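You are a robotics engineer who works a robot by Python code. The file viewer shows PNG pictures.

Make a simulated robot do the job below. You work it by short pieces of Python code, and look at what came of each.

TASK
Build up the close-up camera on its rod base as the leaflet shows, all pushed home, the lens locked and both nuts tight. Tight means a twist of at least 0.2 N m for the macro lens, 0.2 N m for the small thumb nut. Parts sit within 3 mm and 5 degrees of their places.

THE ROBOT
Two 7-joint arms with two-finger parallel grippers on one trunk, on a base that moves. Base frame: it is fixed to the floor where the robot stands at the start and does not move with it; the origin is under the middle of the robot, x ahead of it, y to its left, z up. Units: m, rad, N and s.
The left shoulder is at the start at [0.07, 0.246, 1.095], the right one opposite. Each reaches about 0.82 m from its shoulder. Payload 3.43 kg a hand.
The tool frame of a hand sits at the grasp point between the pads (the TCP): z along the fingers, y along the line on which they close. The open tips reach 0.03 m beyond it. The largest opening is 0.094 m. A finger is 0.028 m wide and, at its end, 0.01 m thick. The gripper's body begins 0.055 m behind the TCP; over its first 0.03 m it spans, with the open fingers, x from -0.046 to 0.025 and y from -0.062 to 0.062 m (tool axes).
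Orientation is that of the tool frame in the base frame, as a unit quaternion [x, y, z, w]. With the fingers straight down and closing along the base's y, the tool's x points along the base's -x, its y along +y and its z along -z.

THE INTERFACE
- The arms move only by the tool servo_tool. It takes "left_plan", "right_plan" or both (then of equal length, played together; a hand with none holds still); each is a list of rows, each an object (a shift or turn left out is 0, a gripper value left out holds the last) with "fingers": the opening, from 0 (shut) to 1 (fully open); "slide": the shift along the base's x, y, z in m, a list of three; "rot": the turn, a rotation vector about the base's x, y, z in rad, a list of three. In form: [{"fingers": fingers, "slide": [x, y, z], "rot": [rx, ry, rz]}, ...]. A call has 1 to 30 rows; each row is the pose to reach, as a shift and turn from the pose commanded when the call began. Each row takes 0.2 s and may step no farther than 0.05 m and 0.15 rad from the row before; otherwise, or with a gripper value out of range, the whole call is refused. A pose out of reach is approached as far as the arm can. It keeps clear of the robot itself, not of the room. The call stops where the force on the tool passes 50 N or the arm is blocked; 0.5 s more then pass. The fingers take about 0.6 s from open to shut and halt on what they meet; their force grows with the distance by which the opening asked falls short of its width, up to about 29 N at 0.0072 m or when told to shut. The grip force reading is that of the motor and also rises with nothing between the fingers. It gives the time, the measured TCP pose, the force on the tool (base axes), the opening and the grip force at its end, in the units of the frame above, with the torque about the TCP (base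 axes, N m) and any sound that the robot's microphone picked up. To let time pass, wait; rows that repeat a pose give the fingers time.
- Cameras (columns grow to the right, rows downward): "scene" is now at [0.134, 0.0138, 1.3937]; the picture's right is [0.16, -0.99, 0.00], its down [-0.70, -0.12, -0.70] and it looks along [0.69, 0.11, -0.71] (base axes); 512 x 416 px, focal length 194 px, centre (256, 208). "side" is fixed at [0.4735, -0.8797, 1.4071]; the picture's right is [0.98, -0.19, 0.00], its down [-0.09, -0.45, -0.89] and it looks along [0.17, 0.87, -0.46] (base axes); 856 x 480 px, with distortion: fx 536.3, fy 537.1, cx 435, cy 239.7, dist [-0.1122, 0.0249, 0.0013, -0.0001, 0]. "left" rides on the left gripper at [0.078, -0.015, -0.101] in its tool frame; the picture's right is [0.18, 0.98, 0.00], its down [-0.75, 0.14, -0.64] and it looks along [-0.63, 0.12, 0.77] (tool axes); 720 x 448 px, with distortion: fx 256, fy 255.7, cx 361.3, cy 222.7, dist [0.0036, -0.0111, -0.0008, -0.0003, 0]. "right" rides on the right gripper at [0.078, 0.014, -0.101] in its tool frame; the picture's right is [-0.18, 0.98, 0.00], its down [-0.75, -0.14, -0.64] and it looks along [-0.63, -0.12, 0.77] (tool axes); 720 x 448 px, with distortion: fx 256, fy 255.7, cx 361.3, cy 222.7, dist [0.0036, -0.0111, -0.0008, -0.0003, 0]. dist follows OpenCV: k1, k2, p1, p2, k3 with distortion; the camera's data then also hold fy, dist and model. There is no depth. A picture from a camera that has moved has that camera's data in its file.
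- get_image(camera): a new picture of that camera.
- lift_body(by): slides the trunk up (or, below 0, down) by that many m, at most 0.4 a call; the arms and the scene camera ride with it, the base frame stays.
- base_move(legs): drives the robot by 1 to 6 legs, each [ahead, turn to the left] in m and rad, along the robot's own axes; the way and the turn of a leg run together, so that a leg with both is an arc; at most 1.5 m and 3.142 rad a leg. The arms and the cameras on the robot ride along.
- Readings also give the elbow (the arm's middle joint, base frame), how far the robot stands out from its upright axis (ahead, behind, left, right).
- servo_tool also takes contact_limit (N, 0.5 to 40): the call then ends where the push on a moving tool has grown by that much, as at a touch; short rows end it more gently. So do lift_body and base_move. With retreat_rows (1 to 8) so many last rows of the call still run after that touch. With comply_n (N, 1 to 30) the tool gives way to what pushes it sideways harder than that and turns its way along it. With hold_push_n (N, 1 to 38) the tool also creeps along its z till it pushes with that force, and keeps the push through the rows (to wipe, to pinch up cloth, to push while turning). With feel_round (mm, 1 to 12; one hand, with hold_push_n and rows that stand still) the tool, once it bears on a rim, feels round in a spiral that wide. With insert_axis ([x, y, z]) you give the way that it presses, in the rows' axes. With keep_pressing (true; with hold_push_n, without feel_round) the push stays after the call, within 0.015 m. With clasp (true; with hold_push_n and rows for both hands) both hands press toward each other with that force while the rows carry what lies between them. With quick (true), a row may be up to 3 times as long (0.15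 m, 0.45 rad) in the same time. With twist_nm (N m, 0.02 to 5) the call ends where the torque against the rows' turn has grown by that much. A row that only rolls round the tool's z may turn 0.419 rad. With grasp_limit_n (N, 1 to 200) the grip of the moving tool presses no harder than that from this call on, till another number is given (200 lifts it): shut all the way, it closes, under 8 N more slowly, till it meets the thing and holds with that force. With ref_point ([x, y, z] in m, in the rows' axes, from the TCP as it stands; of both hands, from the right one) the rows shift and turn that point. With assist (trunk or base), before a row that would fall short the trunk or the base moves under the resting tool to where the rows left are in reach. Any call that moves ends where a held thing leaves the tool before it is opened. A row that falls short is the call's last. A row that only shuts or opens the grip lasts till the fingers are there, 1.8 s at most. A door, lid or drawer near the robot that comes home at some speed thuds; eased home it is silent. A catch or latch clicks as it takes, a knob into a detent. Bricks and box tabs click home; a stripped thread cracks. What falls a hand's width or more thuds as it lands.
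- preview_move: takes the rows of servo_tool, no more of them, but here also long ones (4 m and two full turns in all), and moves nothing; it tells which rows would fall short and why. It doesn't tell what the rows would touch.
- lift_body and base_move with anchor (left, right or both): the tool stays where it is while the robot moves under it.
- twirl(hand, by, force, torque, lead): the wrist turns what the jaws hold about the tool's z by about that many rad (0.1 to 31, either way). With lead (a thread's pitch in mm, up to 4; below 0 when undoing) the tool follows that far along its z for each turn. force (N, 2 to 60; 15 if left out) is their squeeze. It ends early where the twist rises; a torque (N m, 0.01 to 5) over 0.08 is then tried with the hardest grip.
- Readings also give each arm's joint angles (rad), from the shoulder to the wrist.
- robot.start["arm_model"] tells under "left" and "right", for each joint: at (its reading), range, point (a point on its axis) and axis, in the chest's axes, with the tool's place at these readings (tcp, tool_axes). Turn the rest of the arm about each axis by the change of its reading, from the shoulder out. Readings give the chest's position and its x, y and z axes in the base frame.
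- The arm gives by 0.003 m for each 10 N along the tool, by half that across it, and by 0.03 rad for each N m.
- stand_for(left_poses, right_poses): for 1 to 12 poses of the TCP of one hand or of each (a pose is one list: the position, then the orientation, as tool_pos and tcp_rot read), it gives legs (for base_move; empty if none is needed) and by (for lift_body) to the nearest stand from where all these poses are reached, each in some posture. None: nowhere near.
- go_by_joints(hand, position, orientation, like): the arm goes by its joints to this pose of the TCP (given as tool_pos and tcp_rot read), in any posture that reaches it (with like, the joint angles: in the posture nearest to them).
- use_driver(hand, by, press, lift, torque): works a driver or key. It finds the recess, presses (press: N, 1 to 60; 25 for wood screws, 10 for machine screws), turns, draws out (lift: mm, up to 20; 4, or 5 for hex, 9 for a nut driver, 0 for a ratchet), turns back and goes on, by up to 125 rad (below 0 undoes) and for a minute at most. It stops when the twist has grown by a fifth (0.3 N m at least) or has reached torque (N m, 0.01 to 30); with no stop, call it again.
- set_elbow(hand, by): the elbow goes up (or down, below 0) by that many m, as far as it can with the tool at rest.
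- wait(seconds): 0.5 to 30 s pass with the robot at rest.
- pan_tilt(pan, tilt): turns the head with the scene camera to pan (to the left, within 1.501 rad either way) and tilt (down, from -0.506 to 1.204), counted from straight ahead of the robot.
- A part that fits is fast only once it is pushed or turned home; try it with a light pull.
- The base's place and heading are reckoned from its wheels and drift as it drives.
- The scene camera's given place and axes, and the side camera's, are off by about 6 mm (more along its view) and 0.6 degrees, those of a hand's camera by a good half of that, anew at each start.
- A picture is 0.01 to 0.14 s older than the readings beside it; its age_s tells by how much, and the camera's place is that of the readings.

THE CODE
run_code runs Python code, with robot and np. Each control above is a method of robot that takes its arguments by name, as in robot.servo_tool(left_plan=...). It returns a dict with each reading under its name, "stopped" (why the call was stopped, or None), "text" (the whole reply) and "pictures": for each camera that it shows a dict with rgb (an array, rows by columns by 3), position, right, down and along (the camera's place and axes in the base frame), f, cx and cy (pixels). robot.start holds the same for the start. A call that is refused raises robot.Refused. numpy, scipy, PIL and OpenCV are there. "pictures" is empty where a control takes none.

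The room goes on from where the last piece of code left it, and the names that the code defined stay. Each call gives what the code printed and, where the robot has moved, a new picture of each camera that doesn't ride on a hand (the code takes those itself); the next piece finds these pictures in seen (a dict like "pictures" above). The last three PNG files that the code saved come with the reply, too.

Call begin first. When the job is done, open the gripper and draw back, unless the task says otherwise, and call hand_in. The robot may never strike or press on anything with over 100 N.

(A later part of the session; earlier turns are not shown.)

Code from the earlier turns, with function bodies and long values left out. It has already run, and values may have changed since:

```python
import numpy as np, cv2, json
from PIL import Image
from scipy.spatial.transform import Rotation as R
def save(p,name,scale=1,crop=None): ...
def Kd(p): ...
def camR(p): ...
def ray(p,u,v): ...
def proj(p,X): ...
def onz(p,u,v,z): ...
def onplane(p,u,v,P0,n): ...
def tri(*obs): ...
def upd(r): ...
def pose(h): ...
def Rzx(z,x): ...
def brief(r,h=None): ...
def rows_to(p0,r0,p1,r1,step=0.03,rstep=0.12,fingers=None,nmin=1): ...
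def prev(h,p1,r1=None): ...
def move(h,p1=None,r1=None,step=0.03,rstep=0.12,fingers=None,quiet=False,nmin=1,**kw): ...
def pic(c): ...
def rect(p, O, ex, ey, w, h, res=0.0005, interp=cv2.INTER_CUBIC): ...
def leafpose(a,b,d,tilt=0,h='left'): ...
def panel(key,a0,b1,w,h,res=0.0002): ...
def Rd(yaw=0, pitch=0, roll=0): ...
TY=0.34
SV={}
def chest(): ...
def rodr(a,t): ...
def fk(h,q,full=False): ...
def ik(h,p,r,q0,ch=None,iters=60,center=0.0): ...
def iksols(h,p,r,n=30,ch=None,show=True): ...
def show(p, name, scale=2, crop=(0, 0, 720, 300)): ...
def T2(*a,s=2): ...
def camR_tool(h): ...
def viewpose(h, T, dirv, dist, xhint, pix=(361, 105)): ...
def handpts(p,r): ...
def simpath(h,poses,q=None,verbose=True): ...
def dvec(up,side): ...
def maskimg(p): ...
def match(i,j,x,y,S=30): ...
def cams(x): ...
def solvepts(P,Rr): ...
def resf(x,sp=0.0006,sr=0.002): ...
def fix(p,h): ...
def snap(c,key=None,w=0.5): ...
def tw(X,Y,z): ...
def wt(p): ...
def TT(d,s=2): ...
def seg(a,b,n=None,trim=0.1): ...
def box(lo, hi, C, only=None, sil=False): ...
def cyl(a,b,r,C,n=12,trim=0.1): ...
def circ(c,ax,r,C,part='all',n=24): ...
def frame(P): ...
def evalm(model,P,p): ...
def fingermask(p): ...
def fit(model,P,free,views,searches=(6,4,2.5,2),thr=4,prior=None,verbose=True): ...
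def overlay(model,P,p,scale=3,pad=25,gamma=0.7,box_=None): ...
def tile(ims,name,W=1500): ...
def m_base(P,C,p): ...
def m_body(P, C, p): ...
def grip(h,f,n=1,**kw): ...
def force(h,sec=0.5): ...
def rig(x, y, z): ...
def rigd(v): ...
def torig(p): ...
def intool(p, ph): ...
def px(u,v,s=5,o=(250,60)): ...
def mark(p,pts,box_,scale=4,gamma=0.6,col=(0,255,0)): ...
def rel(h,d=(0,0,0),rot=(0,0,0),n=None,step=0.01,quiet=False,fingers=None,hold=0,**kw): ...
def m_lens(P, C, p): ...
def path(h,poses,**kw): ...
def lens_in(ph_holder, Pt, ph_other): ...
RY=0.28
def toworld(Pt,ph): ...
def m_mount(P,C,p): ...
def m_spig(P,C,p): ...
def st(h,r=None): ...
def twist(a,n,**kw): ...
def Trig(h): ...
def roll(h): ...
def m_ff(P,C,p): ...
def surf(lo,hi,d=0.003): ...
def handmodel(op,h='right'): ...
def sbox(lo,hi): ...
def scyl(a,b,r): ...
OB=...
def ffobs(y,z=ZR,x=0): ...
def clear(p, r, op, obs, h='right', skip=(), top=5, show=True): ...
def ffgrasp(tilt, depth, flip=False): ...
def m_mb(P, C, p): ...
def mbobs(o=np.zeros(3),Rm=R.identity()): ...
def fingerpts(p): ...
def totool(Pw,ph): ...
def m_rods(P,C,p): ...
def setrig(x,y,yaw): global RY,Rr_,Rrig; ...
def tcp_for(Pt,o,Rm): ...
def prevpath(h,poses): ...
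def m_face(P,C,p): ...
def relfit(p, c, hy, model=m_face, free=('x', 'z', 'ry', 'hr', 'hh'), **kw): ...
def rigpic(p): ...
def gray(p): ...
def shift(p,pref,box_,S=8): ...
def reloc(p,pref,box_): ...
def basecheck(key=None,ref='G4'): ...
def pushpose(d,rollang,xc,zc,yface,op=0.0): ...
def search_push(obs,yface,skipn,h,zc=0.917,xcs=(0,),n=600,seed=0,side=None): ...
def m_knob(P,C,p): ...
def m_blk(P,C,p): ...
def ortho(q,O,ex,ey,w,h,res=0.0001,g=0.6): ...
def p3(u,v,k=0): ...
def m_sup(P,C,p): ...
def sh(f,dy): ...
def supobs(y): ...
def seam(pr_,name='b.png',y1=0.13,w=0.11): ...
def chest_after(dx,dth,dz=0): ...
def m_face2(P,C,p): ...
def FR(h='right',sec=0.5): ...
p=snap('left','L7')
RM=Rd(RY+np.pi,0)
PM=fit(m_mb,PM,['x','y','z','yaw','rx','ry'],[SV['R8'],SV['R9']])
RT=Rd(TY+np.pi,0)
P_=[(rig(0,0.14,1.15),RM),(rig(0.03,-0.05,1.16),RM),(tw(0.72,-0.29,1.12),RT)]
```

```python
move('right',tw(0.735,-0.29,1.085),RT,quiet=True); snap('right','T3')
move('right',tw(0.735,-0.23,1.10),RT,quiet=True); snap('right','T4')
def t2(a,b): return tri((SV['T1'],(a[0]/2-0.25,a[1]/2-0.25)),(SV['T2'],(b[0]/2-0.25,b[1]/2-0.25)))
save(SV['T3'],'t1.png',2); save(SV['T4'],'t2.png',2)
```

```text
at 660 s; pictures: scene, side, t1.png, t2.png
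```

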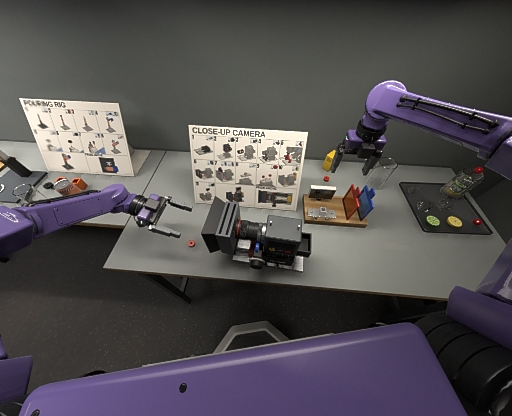

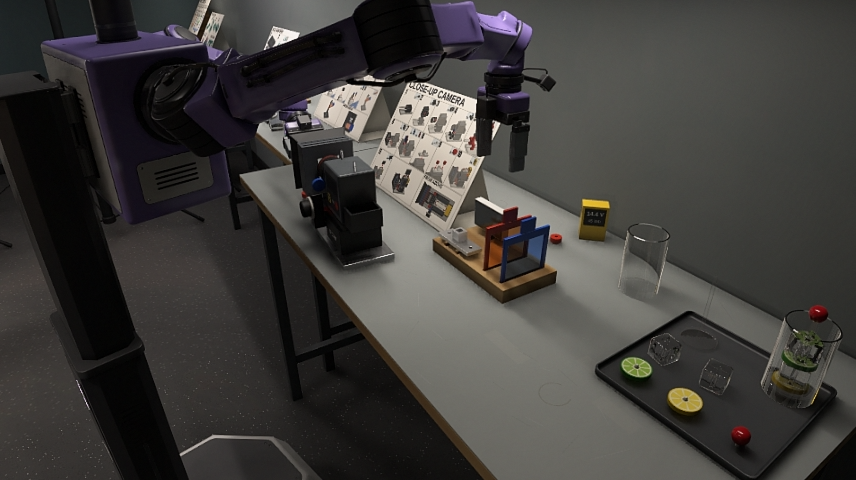

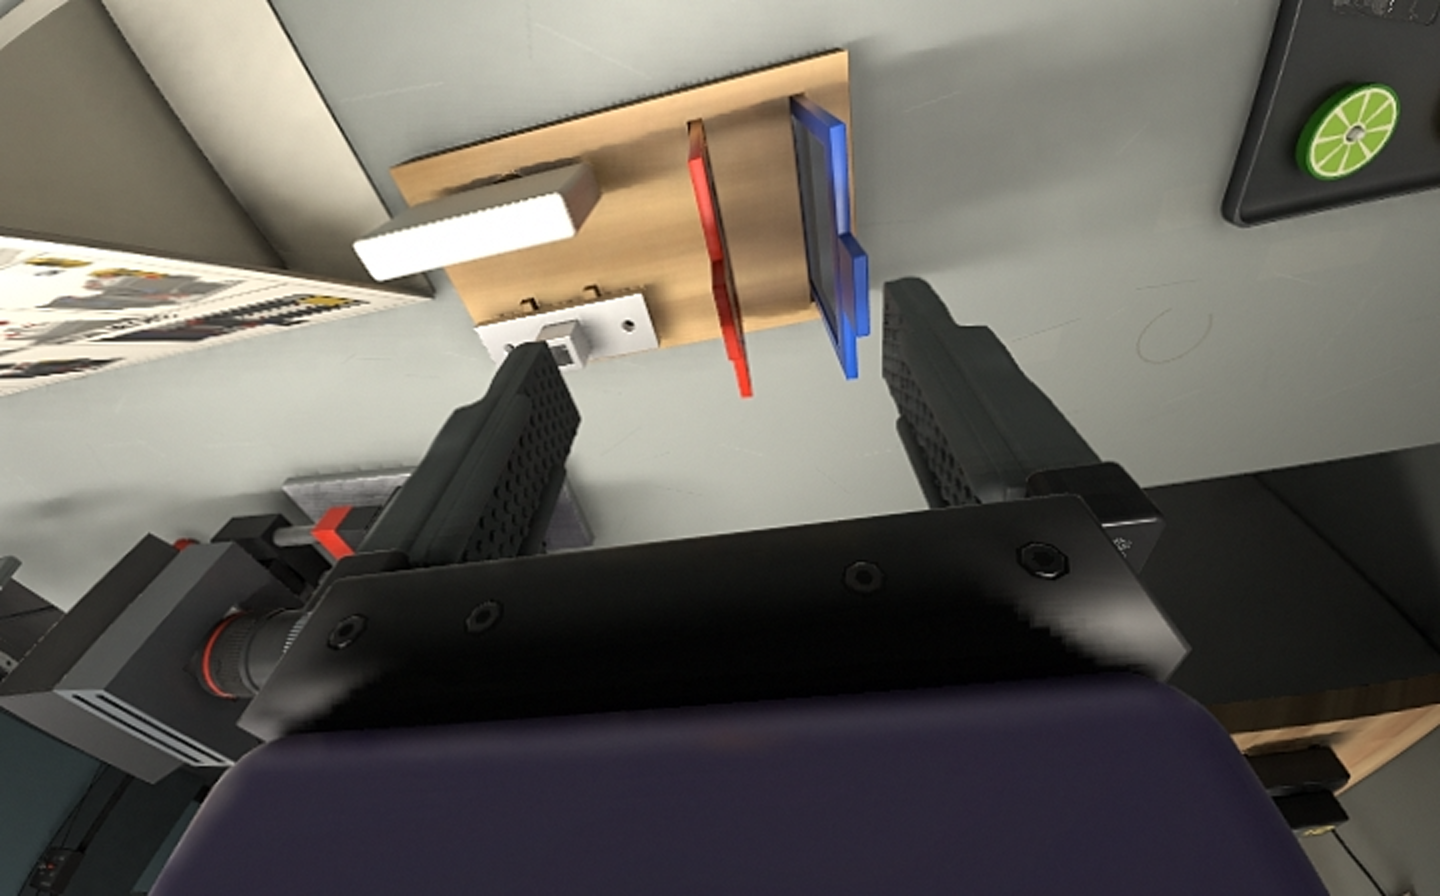

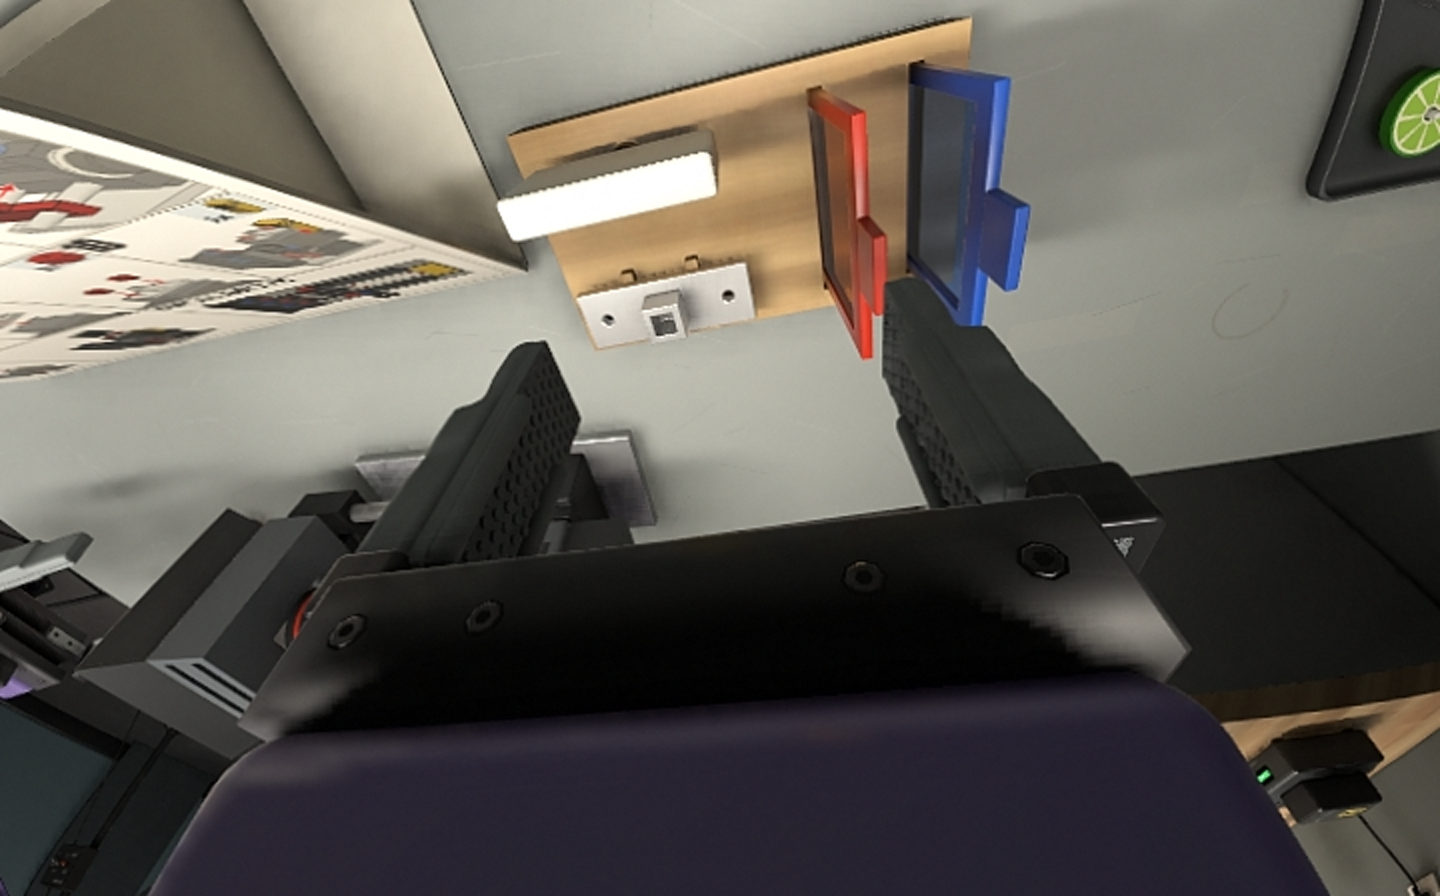

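```python
def t2(*obs):
    X,e=tri(*[(SV[k],u/2-0.25,v/2-0.25) for k,u,v in obs]); return X,e
pts={'b_tab_far':[('T2',656,232),('T3',861,253),('T4',1023,206)],'b_tab_near':[('T2',672,311),('T3',863,335),('T4',1011,290)],
'b_fr_far':[('T2',633,110),('T3',838,127),('T4',1002,78)],'b_fr_near':[('T2',699,355),('T3',852,378),('T4',975,325)],
'r_tab_far':[('T2',529,260),('T3',719,283),('T4',879,236)],'r_tab_near':[('T2',557,332),('T3',734,359),('T4',878,315)],
'r_fr_far':[('T2',506,144),('T3',695,161),('T4',857,113)],'r_fr_near':[('T2',602,373),('T3',747,396),('T4',867,357)]}
W={}
for k,o in pts.items():
    X,e=t2(*o); W[k]=X; print(k,wt(X),e)
def m_fil(P,C,p):
    # origin: centre of the frame's top edge; x along width, y thickness
    w,t=P['w'],P['t']
    L=box([-w,-t,-P['hv']],[w,t,0],C,only=['x-y','x+y','z+'] if not P.get('bot') else None)
    L=[(l[0],l[1],l[2]&~((np.abs(l[0][:,0])<P['tw']+0.012)&(l[0][:,2]>-1e-6))) for l in L]
    L+=box([-P['tw'],-t,0],[P['tw'],t,P['th']],C,only=['x-y','x+y','z+'])
    return L
PF={}
for c in 'br':
    o=(W[c+'_fr_far']+W[c+'_fr_near'])/2; d=W[c+'_fr_far']-W[c+'_fr_near']
    P=dict(x=o[0],y=o[1],z=o[2],yaw=np.arctan2(d[1],d[0]),rx=0,ry=0,w=np.linalg.norm(d)/2,t=0.0023,hv=0.075,tw=np.linalg.norm(W[c+'_tab_far']-W[c+'_tab_near'])/2,th=W[c+'_tab_far'][2]-o[2])
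    PF[c]=fit(m_fil,P,['x','y','z','yaw','rx','w','t','tw','th'],[SV[k] for k in('T1','T2','T3','T4')],searches=(3,2,1.5))
    print(wt(frame(PF[c])[0]))
tile([overlay(m_fil,PF[c],SV[k],scale=4) for c in 'br' for k in('T2','T3','T4')],'o.png',1900)
```

```text
b_tab_far [ 0.7377 -0.341   1.0039] [1.0, 1.1, 0.2]
b_tab_near [ 0.708  -0.3402  1.008 ] [0.9, 1.2, 0.4]
b_fr_far [ 0.7735 -0.339   0.9776] [0.9, 0.6, 0.8]
b_fr_near [ 0.6727 -0.3414  0.9787] [2.6, 1.8, 4.4]
r_tab_far [ 0.7363 -0.2904  1.0037] [1.1, 1.0, 0.2]
r_tab_near [ 0.7057 -0.2901  1.0055] [0.5, 1.0, 0.5]
r_fr_far [ 0.772  -0.2882  0.9772] [1.2, 0.6, 0.8]
r_fr_near [ 0.6683 -0.291   0.9775] [0.7, 0.4, 0.5]
n [109, 144, 144, 117] mad 0.38 x=0.7944(0.1) y=-0.0798(0.1) z=0.9797(0.3) yaw=0.3607(1.5) rx=0.0294(1.6) w=0.0516(0.1) t=0.0024(0.0) tw=0.0155(0.1) th=0.0263(0.3)
[ 0.7223 -0.3402  0.9797]
n [92, 152, 148, 105] mad 0.31 x=0.7764(0.1) y=-0.0330(0.0) z=0.9789(0.3) yaw=0.3655(1.2) rx=0.0348(1.3) w=0.0515(0.1) t=0.0025(0.0) tw=0.0155(0.1) th=0.0277(0.3)
[ 0.721  -0.29    0.9789]
at 660 s; pictures: o.png
```

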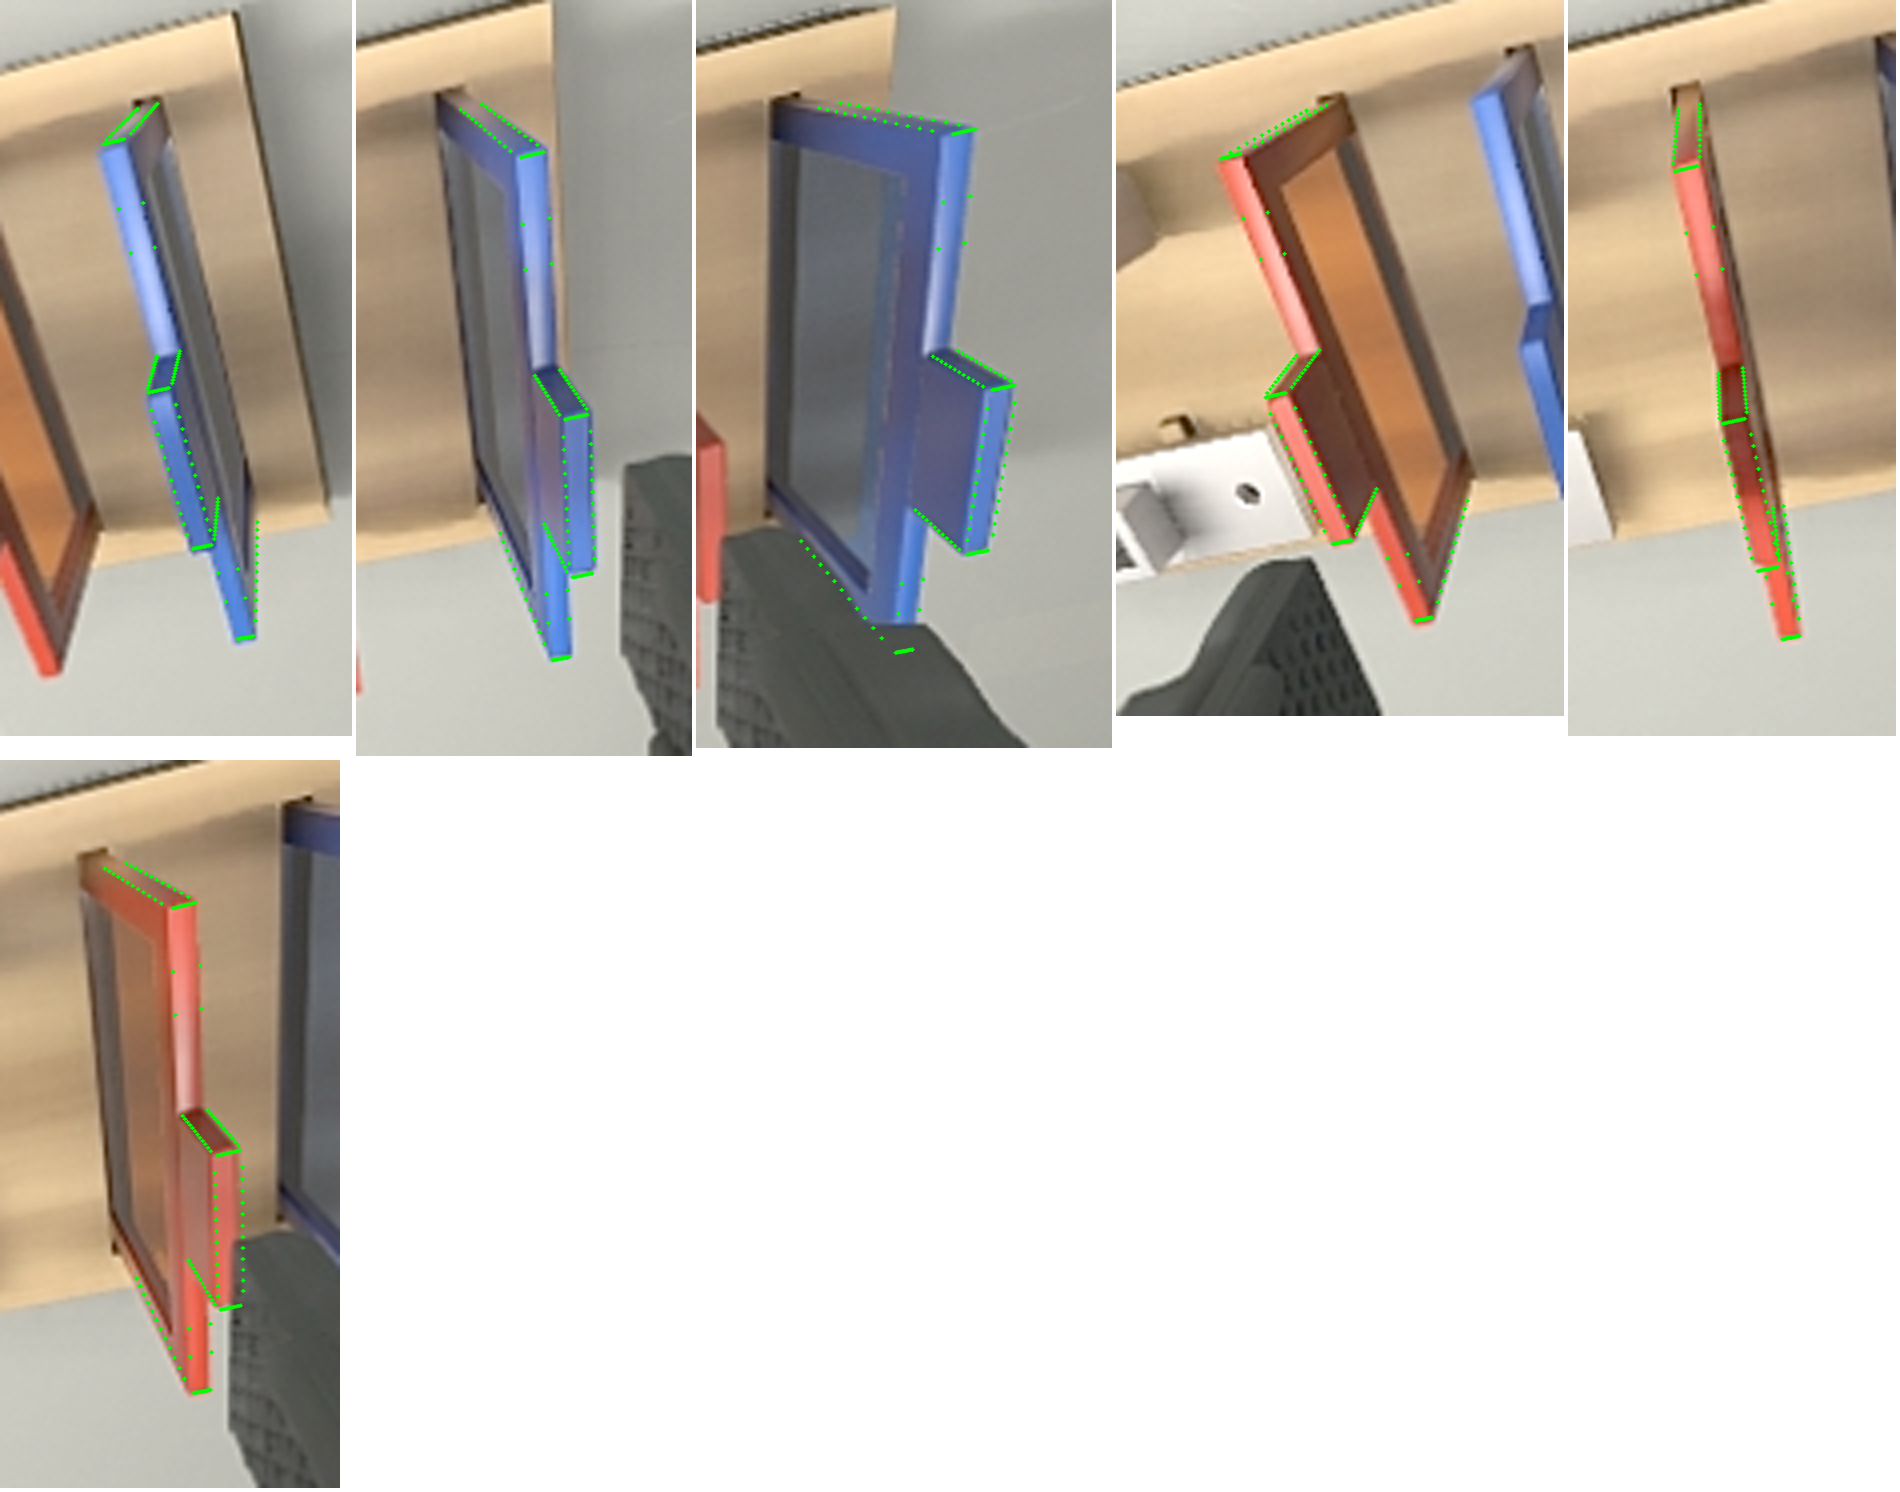

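```python
def filgrasp(P,up=0.036):
    o,Rf=frame(P); return o+Rf.apply([0,0,up]),Rf*Rd(np.pi,0)
pg,rg=filgrasp(PF['b']); print(wt(pg),rg.apply([0,0,1]),rg.apply([1,0,0]))
print(prevpath('right',[(pg+[0,0,0.05],rg),(pg,rg),(pg+[0,0,0.16],rg),(rig(0.06,-0.15,1.22),RM),(rig(0,0.17,1.22),RM),(rig(0,0.17,1.085),RM)]))
move('right',pg+[0,0,0.06],rg,fingers=0.32,quiet=True)
move('right',pg+rg.apply([0,0,-0.03]),rg,step=0.01,quiet=True)
q=snap('right','F1')
P=fit(m_fil,PF['b'],['x','y','yaw'],[q],searches=(3,2,1.5))
print('tab in tool',q['tq'].inv().apply(frame(P)[0]-q['tp']) if not isinstance(q['tq'],(list,np.ndarray)) else R.from_quat(q['tq']).inv().apply(frame(P)[0]-q['tp']))
tile([overlay(m_fil,P,q,scale=4)],'o.png',1900)
```

```text
[ 0.7224 -0.3412  1.0157] [-0.0104  0.0275 -0.9996] [ 0.9356  0.3529 -0.    ]
every row is in reach
every row is in reach
n [147] mad 0.24 x=0.7956(0.1) y=-0.0791(0.0) yaw=0.3586(1.9)
tab in tool [ 0.0015 -0.001   0.0654]
at 663 s; pictures: scene, side, o.png
```

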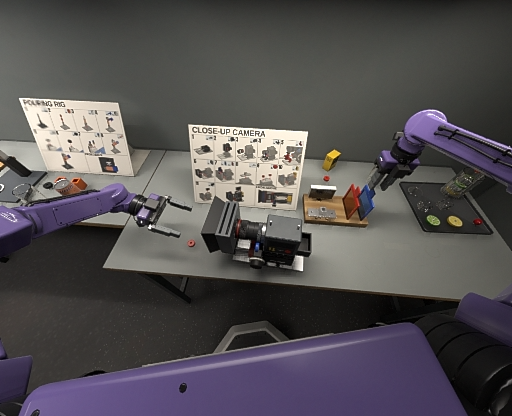

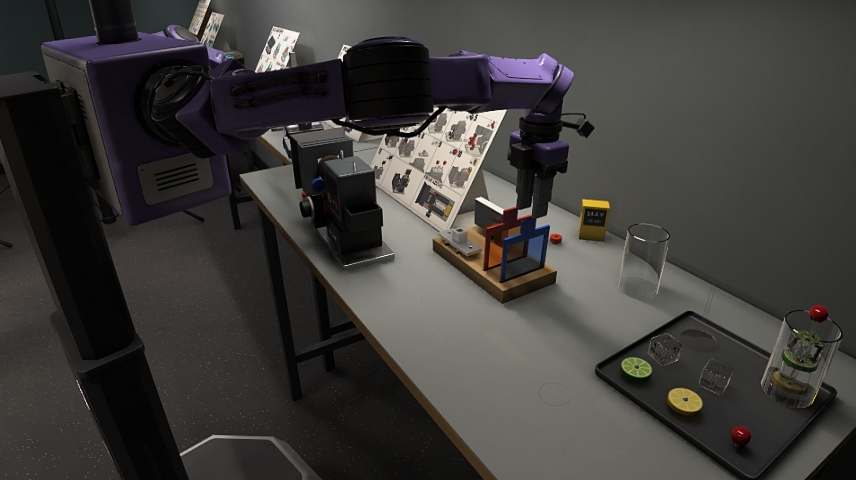

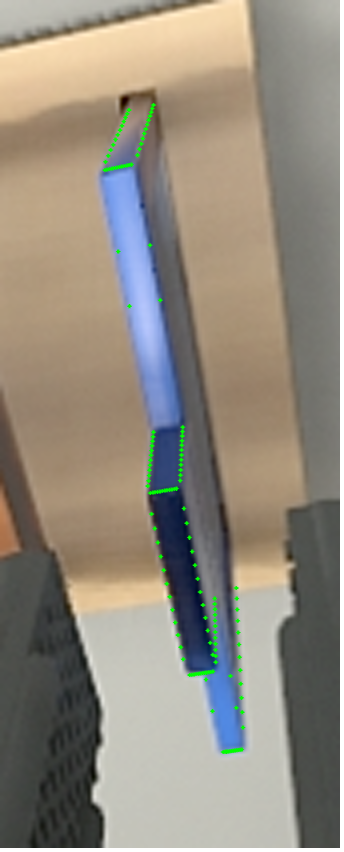

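```python
pg2=pg+rg.apply([0.001,-0.0006,0])
move('right',pg2,rg,step=0.006,quiet=True,contact_limit=6); st('right')
grip('right',0.15); grip('right',0.0); st('right')
rel('right',rg.apply([0,0,-0.03]),step=0.003,quiet=True,contact_limit=8); st('right')
print(force('right'))
q=snap('right','F2'); save(q,'r1.png',2)
```

```text
right rig [ 0.227  -0.2961  1.0171] z [-0.003  0.026 -1.   ] x [ 0.997  0.08  -0.001] F [-0.9  0.4 -0.6] T [0.   0.05 0.  ] op 0.0299
 right rig [ 0.2256 -0.2944  1.0171] z [-0.003  0.026 -1.   ] x [ 0.997  0.08  -0.001] F [ 0.4  0.9 -0.2] T [ 0.02 -0.04  0.05] op 0.0045
 right rig [ 0.2269 -0.2962  1.0486] z [-0.003  0.026 -1.   ] x [ 0.997  0.08  -0.001] F [ 0.1 -0.5  0.1] T [ 0.03 -0.02  0.02] op 0.0045
(array([-0.1, -0.9, -0.1]), array([0.05, 0.  , 0.02]))
at 670 s; pictures: scene, side, r1.png
```

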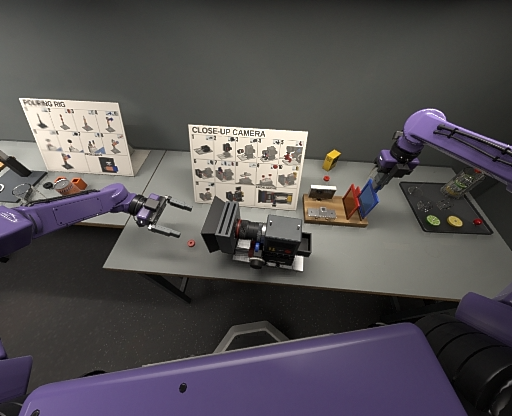

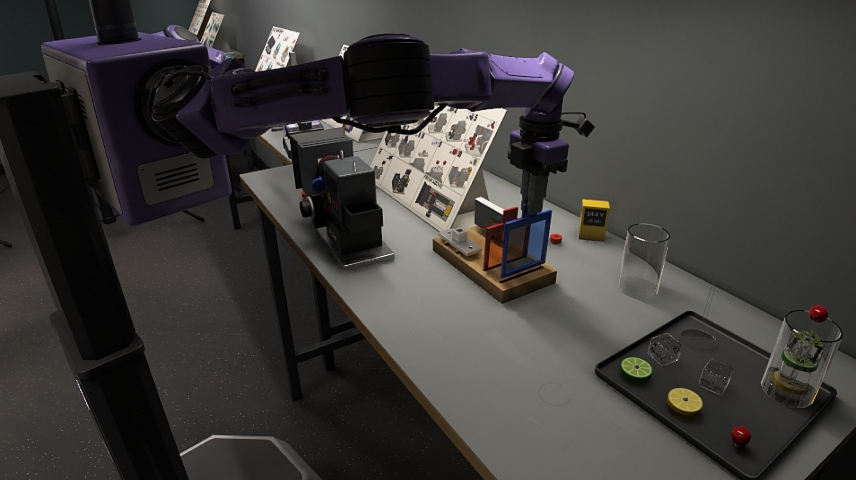

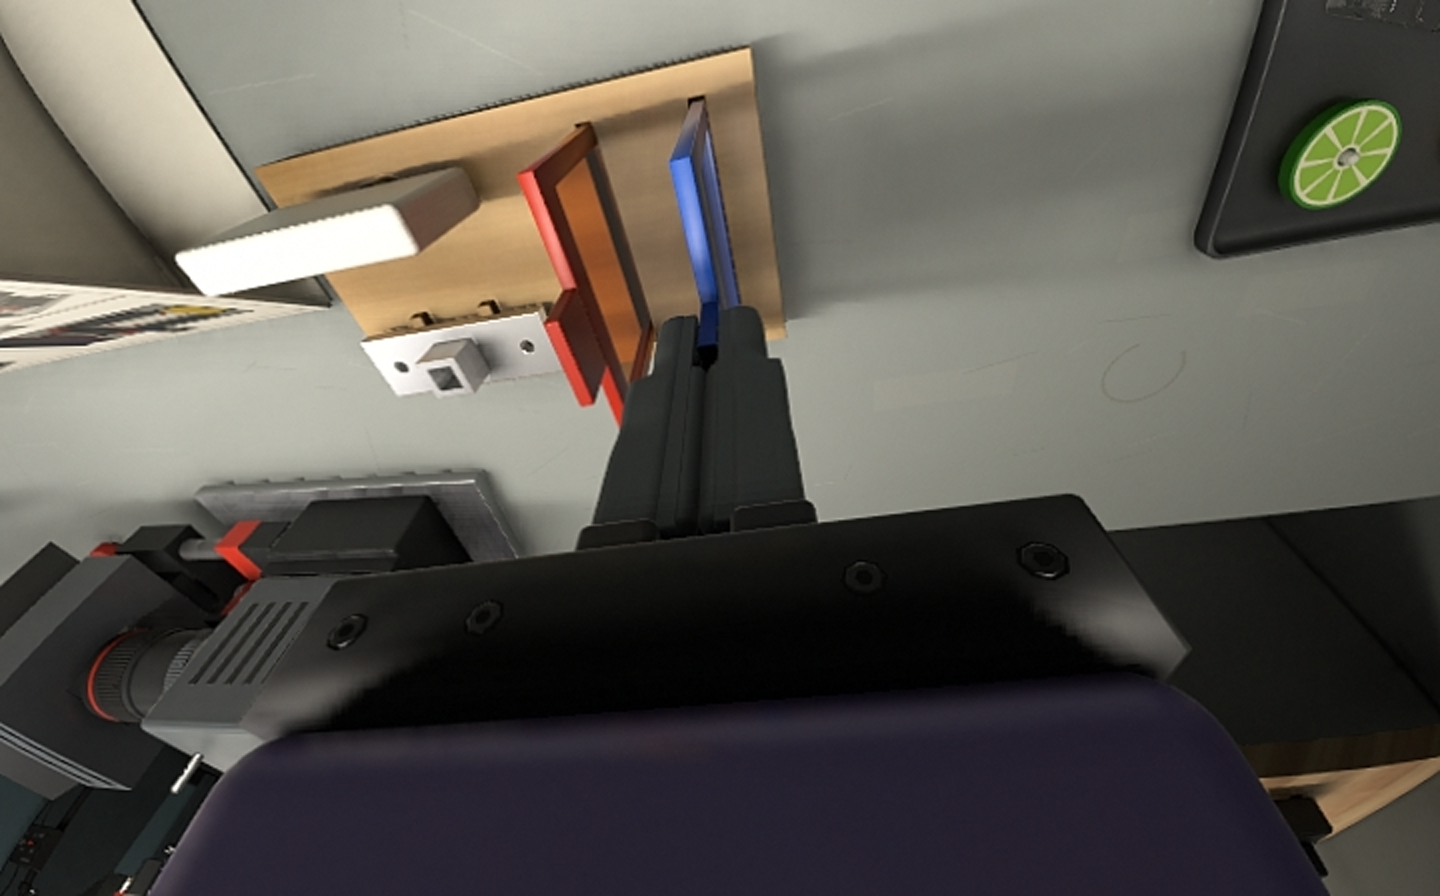

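```python
p0,r0=pose('right')
move('right',[p0[0],p0[1],1.19],RT,step=0.02,quiet=True); st('right')
RL=Rd(RY-np.pi/2,1.2)
for pl in [rig(0.015,0.346,1.14),rig(0.015,0.28,1.15)]:
    print(torig(pl+RL.apply([0.078,-0.015,-0.101])), prev('left',pl,RL))
```

```text
 right rig [ 0.2273 -0.2963  1.1893] z [ 0.003  0.006 -1.   ] x [0.998 0.059 0.003] F [ 0.5 -0.2 -1.3] T [0.   0.   0.04] op 0.0045
every row is in reach
[0.     0.4684 1.1039] {'stopped': None, 'text': 'every row is in reach', 'every row is in reach': '', 'pictures': {}}
every row is in reach
[-0.      0.4024  1.1139] {'stopped': None, 'text': 'every row is in reach', 'every row is in reach': '', 'pictures': {}}
at 672 s; pictures: scene, side
```

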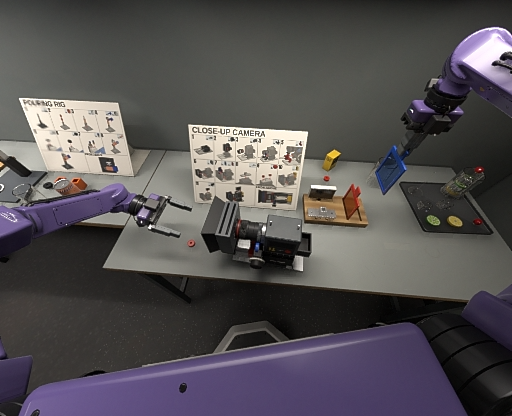

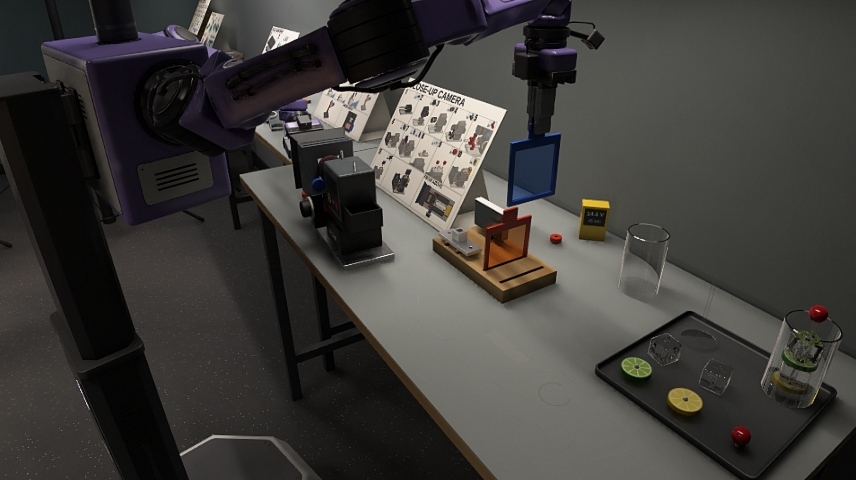

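```python
pl,rl=viewpose('left',rig(0,0.17,1.065),rigd([0,0.86,0.5]),0.2,[0,0,-1])
print(torig(pl),(R.from_rotvec([0,0,-RY])*rl).apply([0,0,1]))
p0,r0=pose('left')
print(prevpath('left',[(p0+[0,0,0.17],r0),(pl,rl)]))
move('left',p0+[0,0,0.17],r0,quiet=True); move('left',pl,rl,quiet=True); st('left')
snap('left','S0')
path('right',[(rig(0.12,-0.25,1.225),RM),(rig(0.02,-0.1,1.235),RM),(rig(0.0,0.165,1.235),RM)],quiet=True); st('right')
q=snap('right','F3'); p=snap('left','S1'); save(q,'r1.png',2); save(p,'l1.png',2)
```

```text
[0.0099 0.2159 1.1487] [-0.0502 -0.7054 -0.707 ]
every row is in reach
every row is in reach
 left rig [0.0106 0.2164 1.1499] z [-0.05  -0.704 -0.709] x [-0.001  0.71  -0.705] F [0.3 0.  0. ] T [-0.02  0.02 -0.03] op 0.094
Traceback (most recent call last):
  File "code121", line 7, in <module>
    path('right',[(rig(0.12,-0.25,1.225),RM),(rig(0.02,-0.1,1.235),RM),(rig(0.0,0.165,1.235),RM)],quiet=True); st('right')
    ~~~~^^^^^^^^^^^^^^^^^^^^^^^^^^^^^^^^^^^^^^^^^^^^^^^^^^^^^^^^^^^^^^^^^^^^^^^^^^^^^^^^^^^^^^^^^^^^^^^^^^^^^
  File "code39", line 4, in path
    r=move(h,p_,r_,quiet=True,**kw)
TypeError: move() got multiple values for keyword argument 'quiet'
at 677 s; pictures: scene, side
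```

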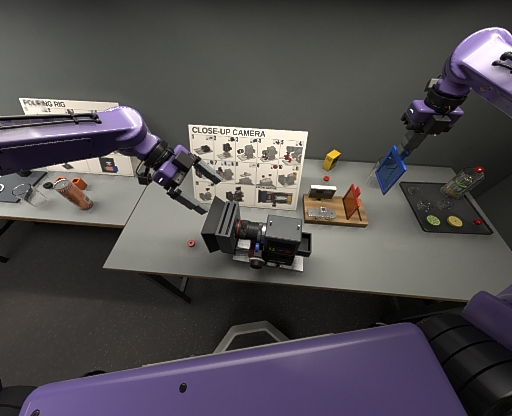

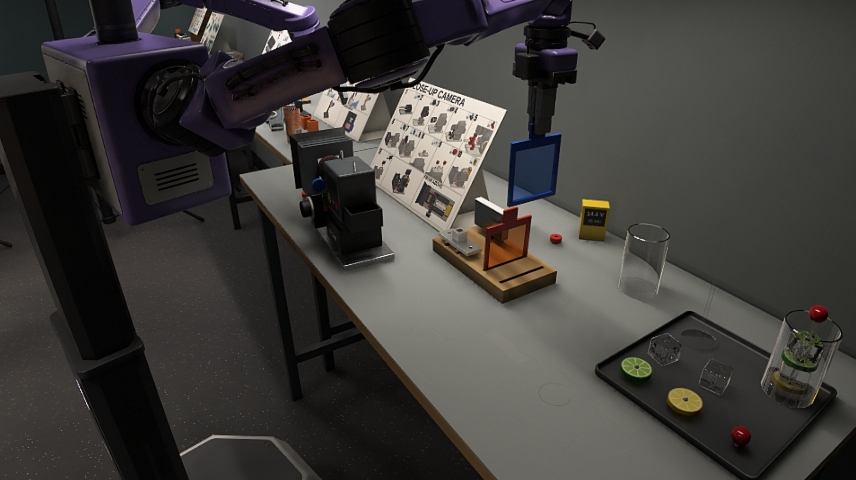

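```python
pl2=pl+rigd([0,0.065,0.0]); rl2=R.from_rotvec(rigd([-0.1,0,0]))*rl
move('left',pl2,rl2,quiet=True); st('left'); snap('left','S0')
path('right',[(rig(0.12,-0.25,1.225),RM),(rig(0.02,-0.1,1.235),RM),(rig(0.0,0.165,1.235),RM)]); st('right')
q=snap('right','F3'); p=snap('left','S1'); save(q,'r1.png',2); save(p,'l1.png',2)
```

```text
left rig [0.0115 0.2808 1.1477] z [-0.05  -0.773 -0.633] x [ 0.     0.634 -0.774] F [0.5 0.5 0.1] T [-0.03 -0.01 -0.01] op 0.094
t=685.1 stop=None
  right p=[0.4541, 0.3016, 1.2352] q=[0.99, 0.139, 0.001, 0.0] F=[-0.2, -0.2, -0.7] T=[0.01, -0.03, -0.02] op=0.0045 g=28.9 j=[2.398, 0.171, 1.171, 1.511, -0.197, -1.766, -1.169]
  >> right joints allow a turn about the tool's z of: [3.142, -2.793]
   elbow [0.4794, -0.0327, 1.4377] rig [0.0016 0.1647 1.2352]
 right rig [0.0016 0.1647 1.2352] z [ 0.002 -0.    -1.   ] x [1.    0.001 0.002] F [-0.2 -0.1 -0.7] T [ 0.   -0.03 -0.02] op 0.0045
at 686 s; pictures: scene, side, r1.png, l1.png
```

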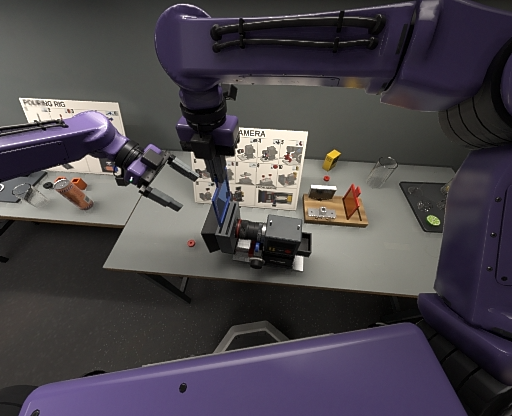

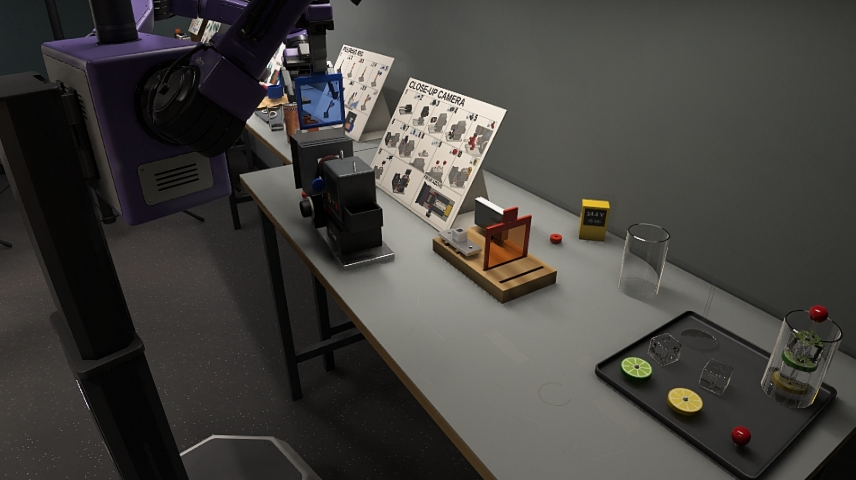

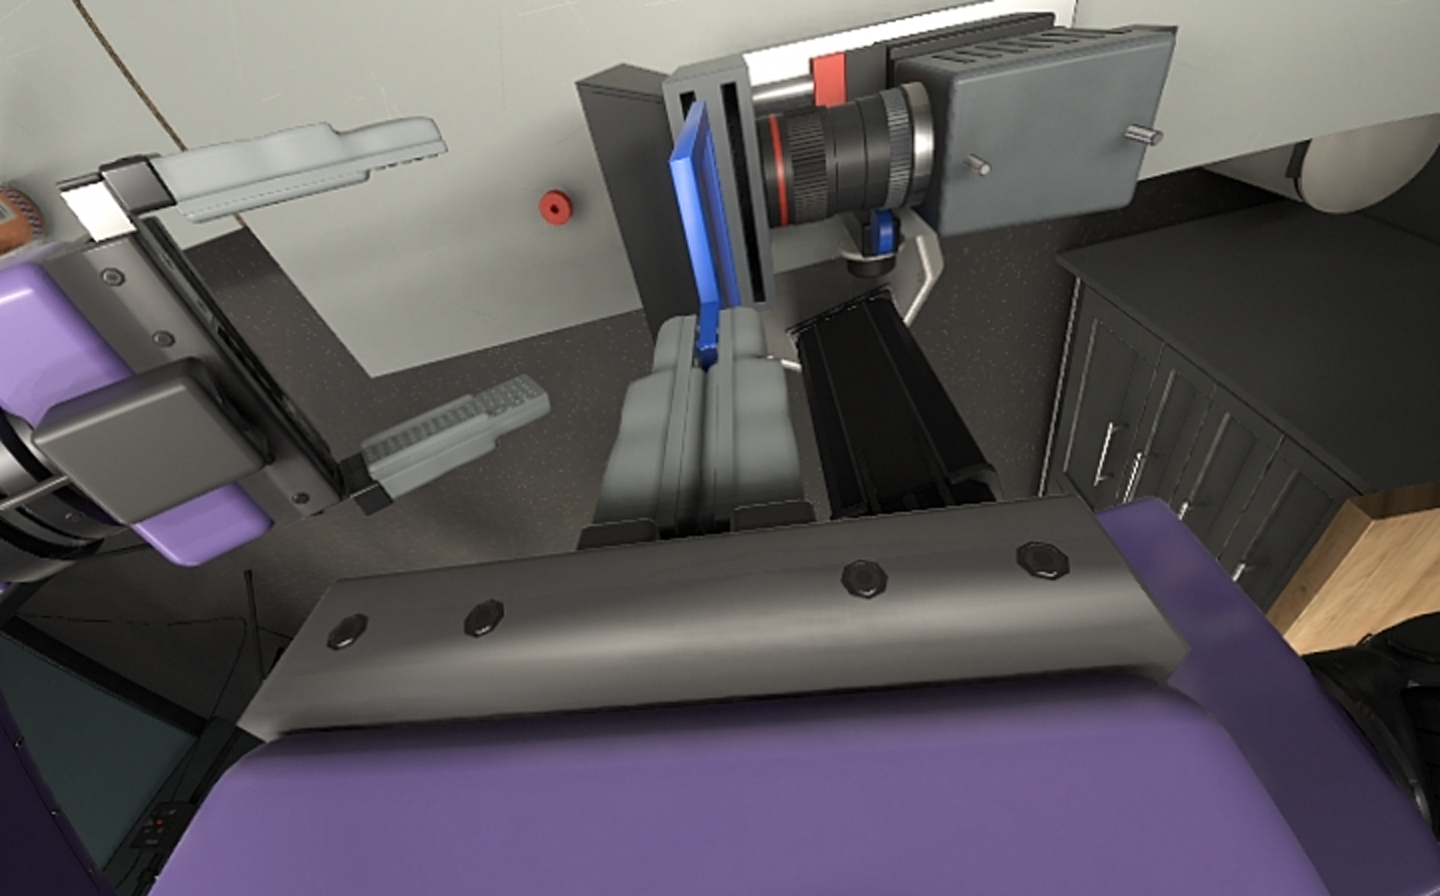

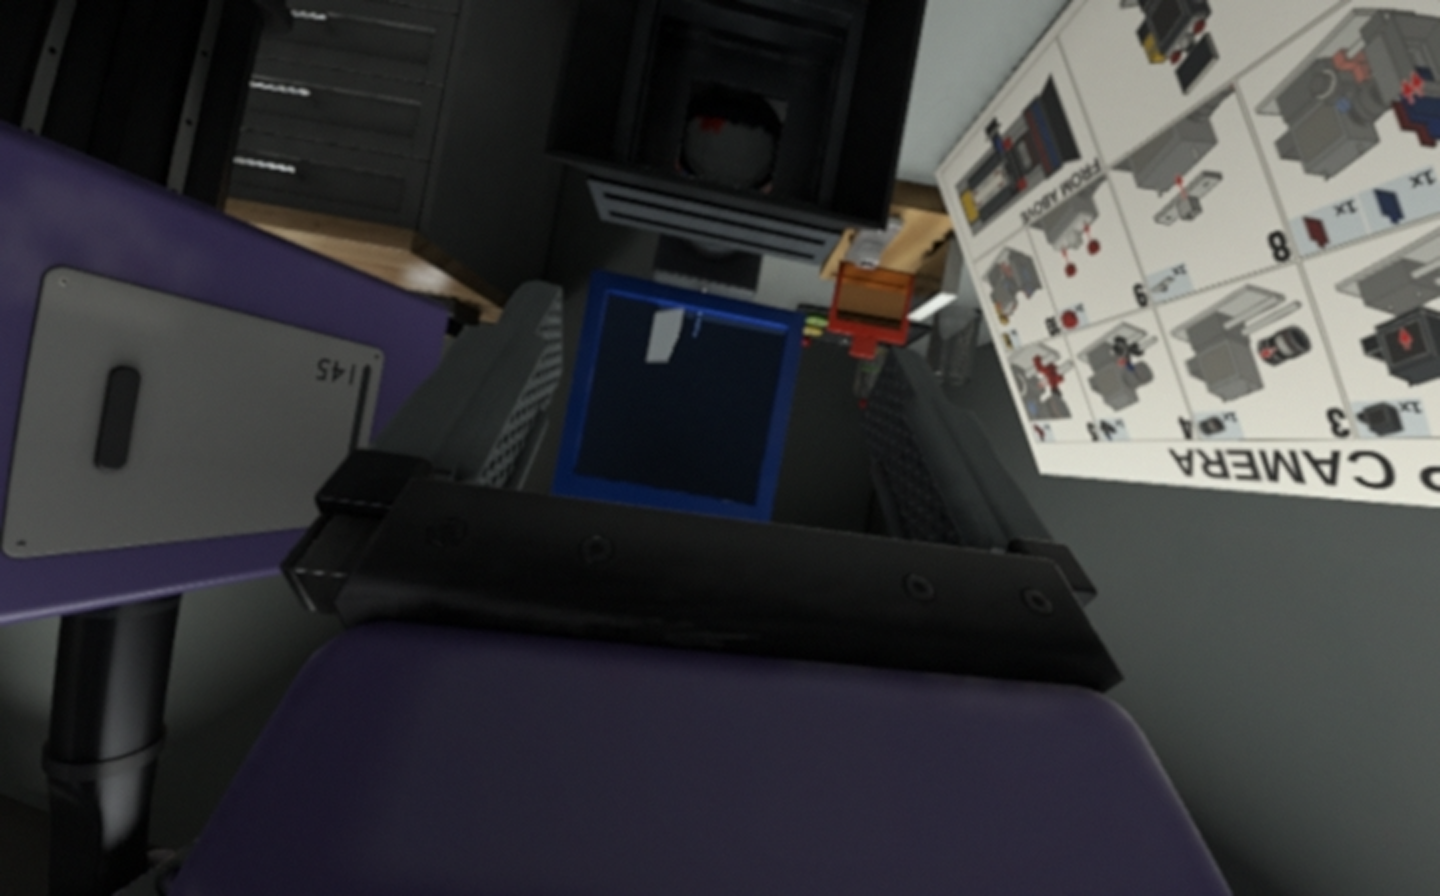

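```python
def filw(h='right',up=0.0372):
    p_,r_=pose(h); o=p_+r_.apply([0,0,up]); Rf=r_*Rd(np.pi,0).inv()
    P=dict(PF['r']); P.update(x=o[0],y=o[1],z=o[2],yaw=0,rx=0,ry=0,R0=Rf,hv=0.103,bot=1); return P
def m_top(P,C,p):
    L=[]; w=P['w']; z=P['z1']; one=lambda n:(np.ones(n,bool),)
    for yc in(P['s1'],P['s2']):
        a=P['sw']; b=P['st']
        L+=[seg([x0,yc+y0,z],[x1,yc+y1,z],n=n,trim=tr)+one(n) for x0,y0,x1,y1,n,tr in[(-a,-b,a,-b,16,0.03),(-a,b,a,b,16,0.03),(-a,-b,-a,b,3,0.3),(a,-b,a,b,3,0.3)]]
    L+=[seg([s*w,0,z],[s*w,P['d'],z],n=10)+one(10) for s in(-1,1)]+[seg([-w,0,z],[w,0,z])+one(12)]
    return L
move('right',rig(0.0,0.170,1.203),RM,step=0.008,quiet=True); st('right')
q=snap('right','F4'); p=snap('left','S2')
A=fit(m_fil,filw(),['x','y','z','ry','hv'],[q,p],searches=(5,3,2,1.5))
o,Rf=frame(A); print('bottom',torig(o+Rf.apply([0,0,-A['hv']])))
B=fit(m_top,PM,['x','y','z'],[SV['S0']],searches=(3,2,1.5)); print('slots L',torig(frame(B)[0]))
tile([overlay(m_fil,A,q,scale=5),overlay(m_fil,A,p,scale=5,gamma=0.5),overlay(m_top,B,p,scale=5,gamma=0.5),overlay(m_top,PM,q,scale=5)],'o.png',1900)
```

```text
right rig [-0.      0.1719  1.2036] z [-0.008 -0.003 -1.   ] x [ 1.     0.001 -0.008] F [-0.5 -0.1 -1.5] T [0.01 0.01 0.01] op 0.0045
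n [62, 29] mad 0.22 x=0.4491(0.1) y=0.3055(0.1) z=1.1652(0.3) ry=-0.0111(1.3) hv=0.1018(0.3)
bottom [-0.002   0.1692  1.0633]
n [105] mad 0.25 x=0.4593(0.2) y=0.2802(0.7) z=0.9099(0.3)
slots L [0.0007 0.1427 0.9099]
at 689 s; pictures: scene, side
```

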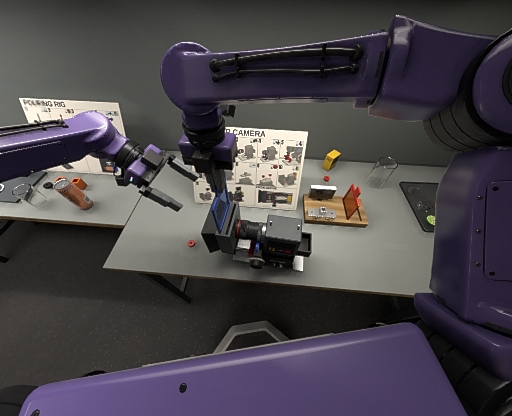

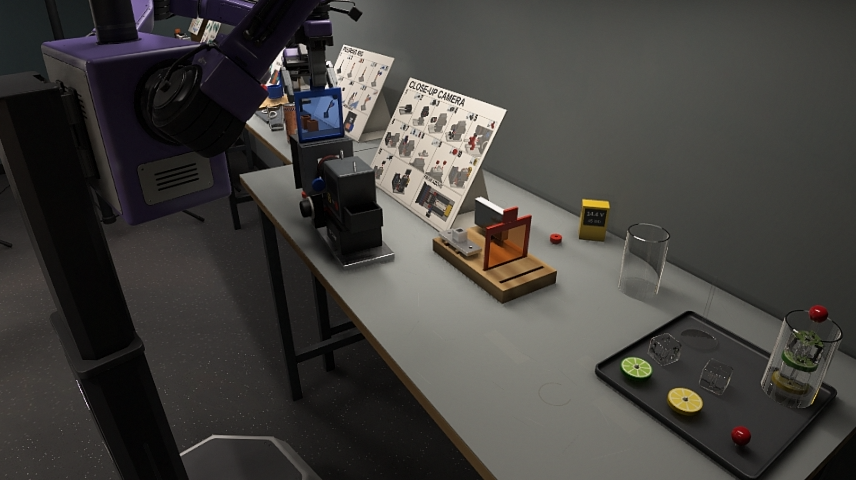

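```python
ims=[overlay(m_fil,A,q,scale=4,box_=(290,10,400,200)),overlay(m_fil,A,p,scale=4,gamma=0.5,box_=(260,60,440,260)),overlay(m_top,PM,q,scale=4,box_=(290,10,400,200))]
print([i.shape for i in ims]); tile(ims,'o2.png',1800)
```

```text
[(760, 440, 3), (800, 720, 3), (760, 440, 3)]
at 689 s; pictures: o2.png
```

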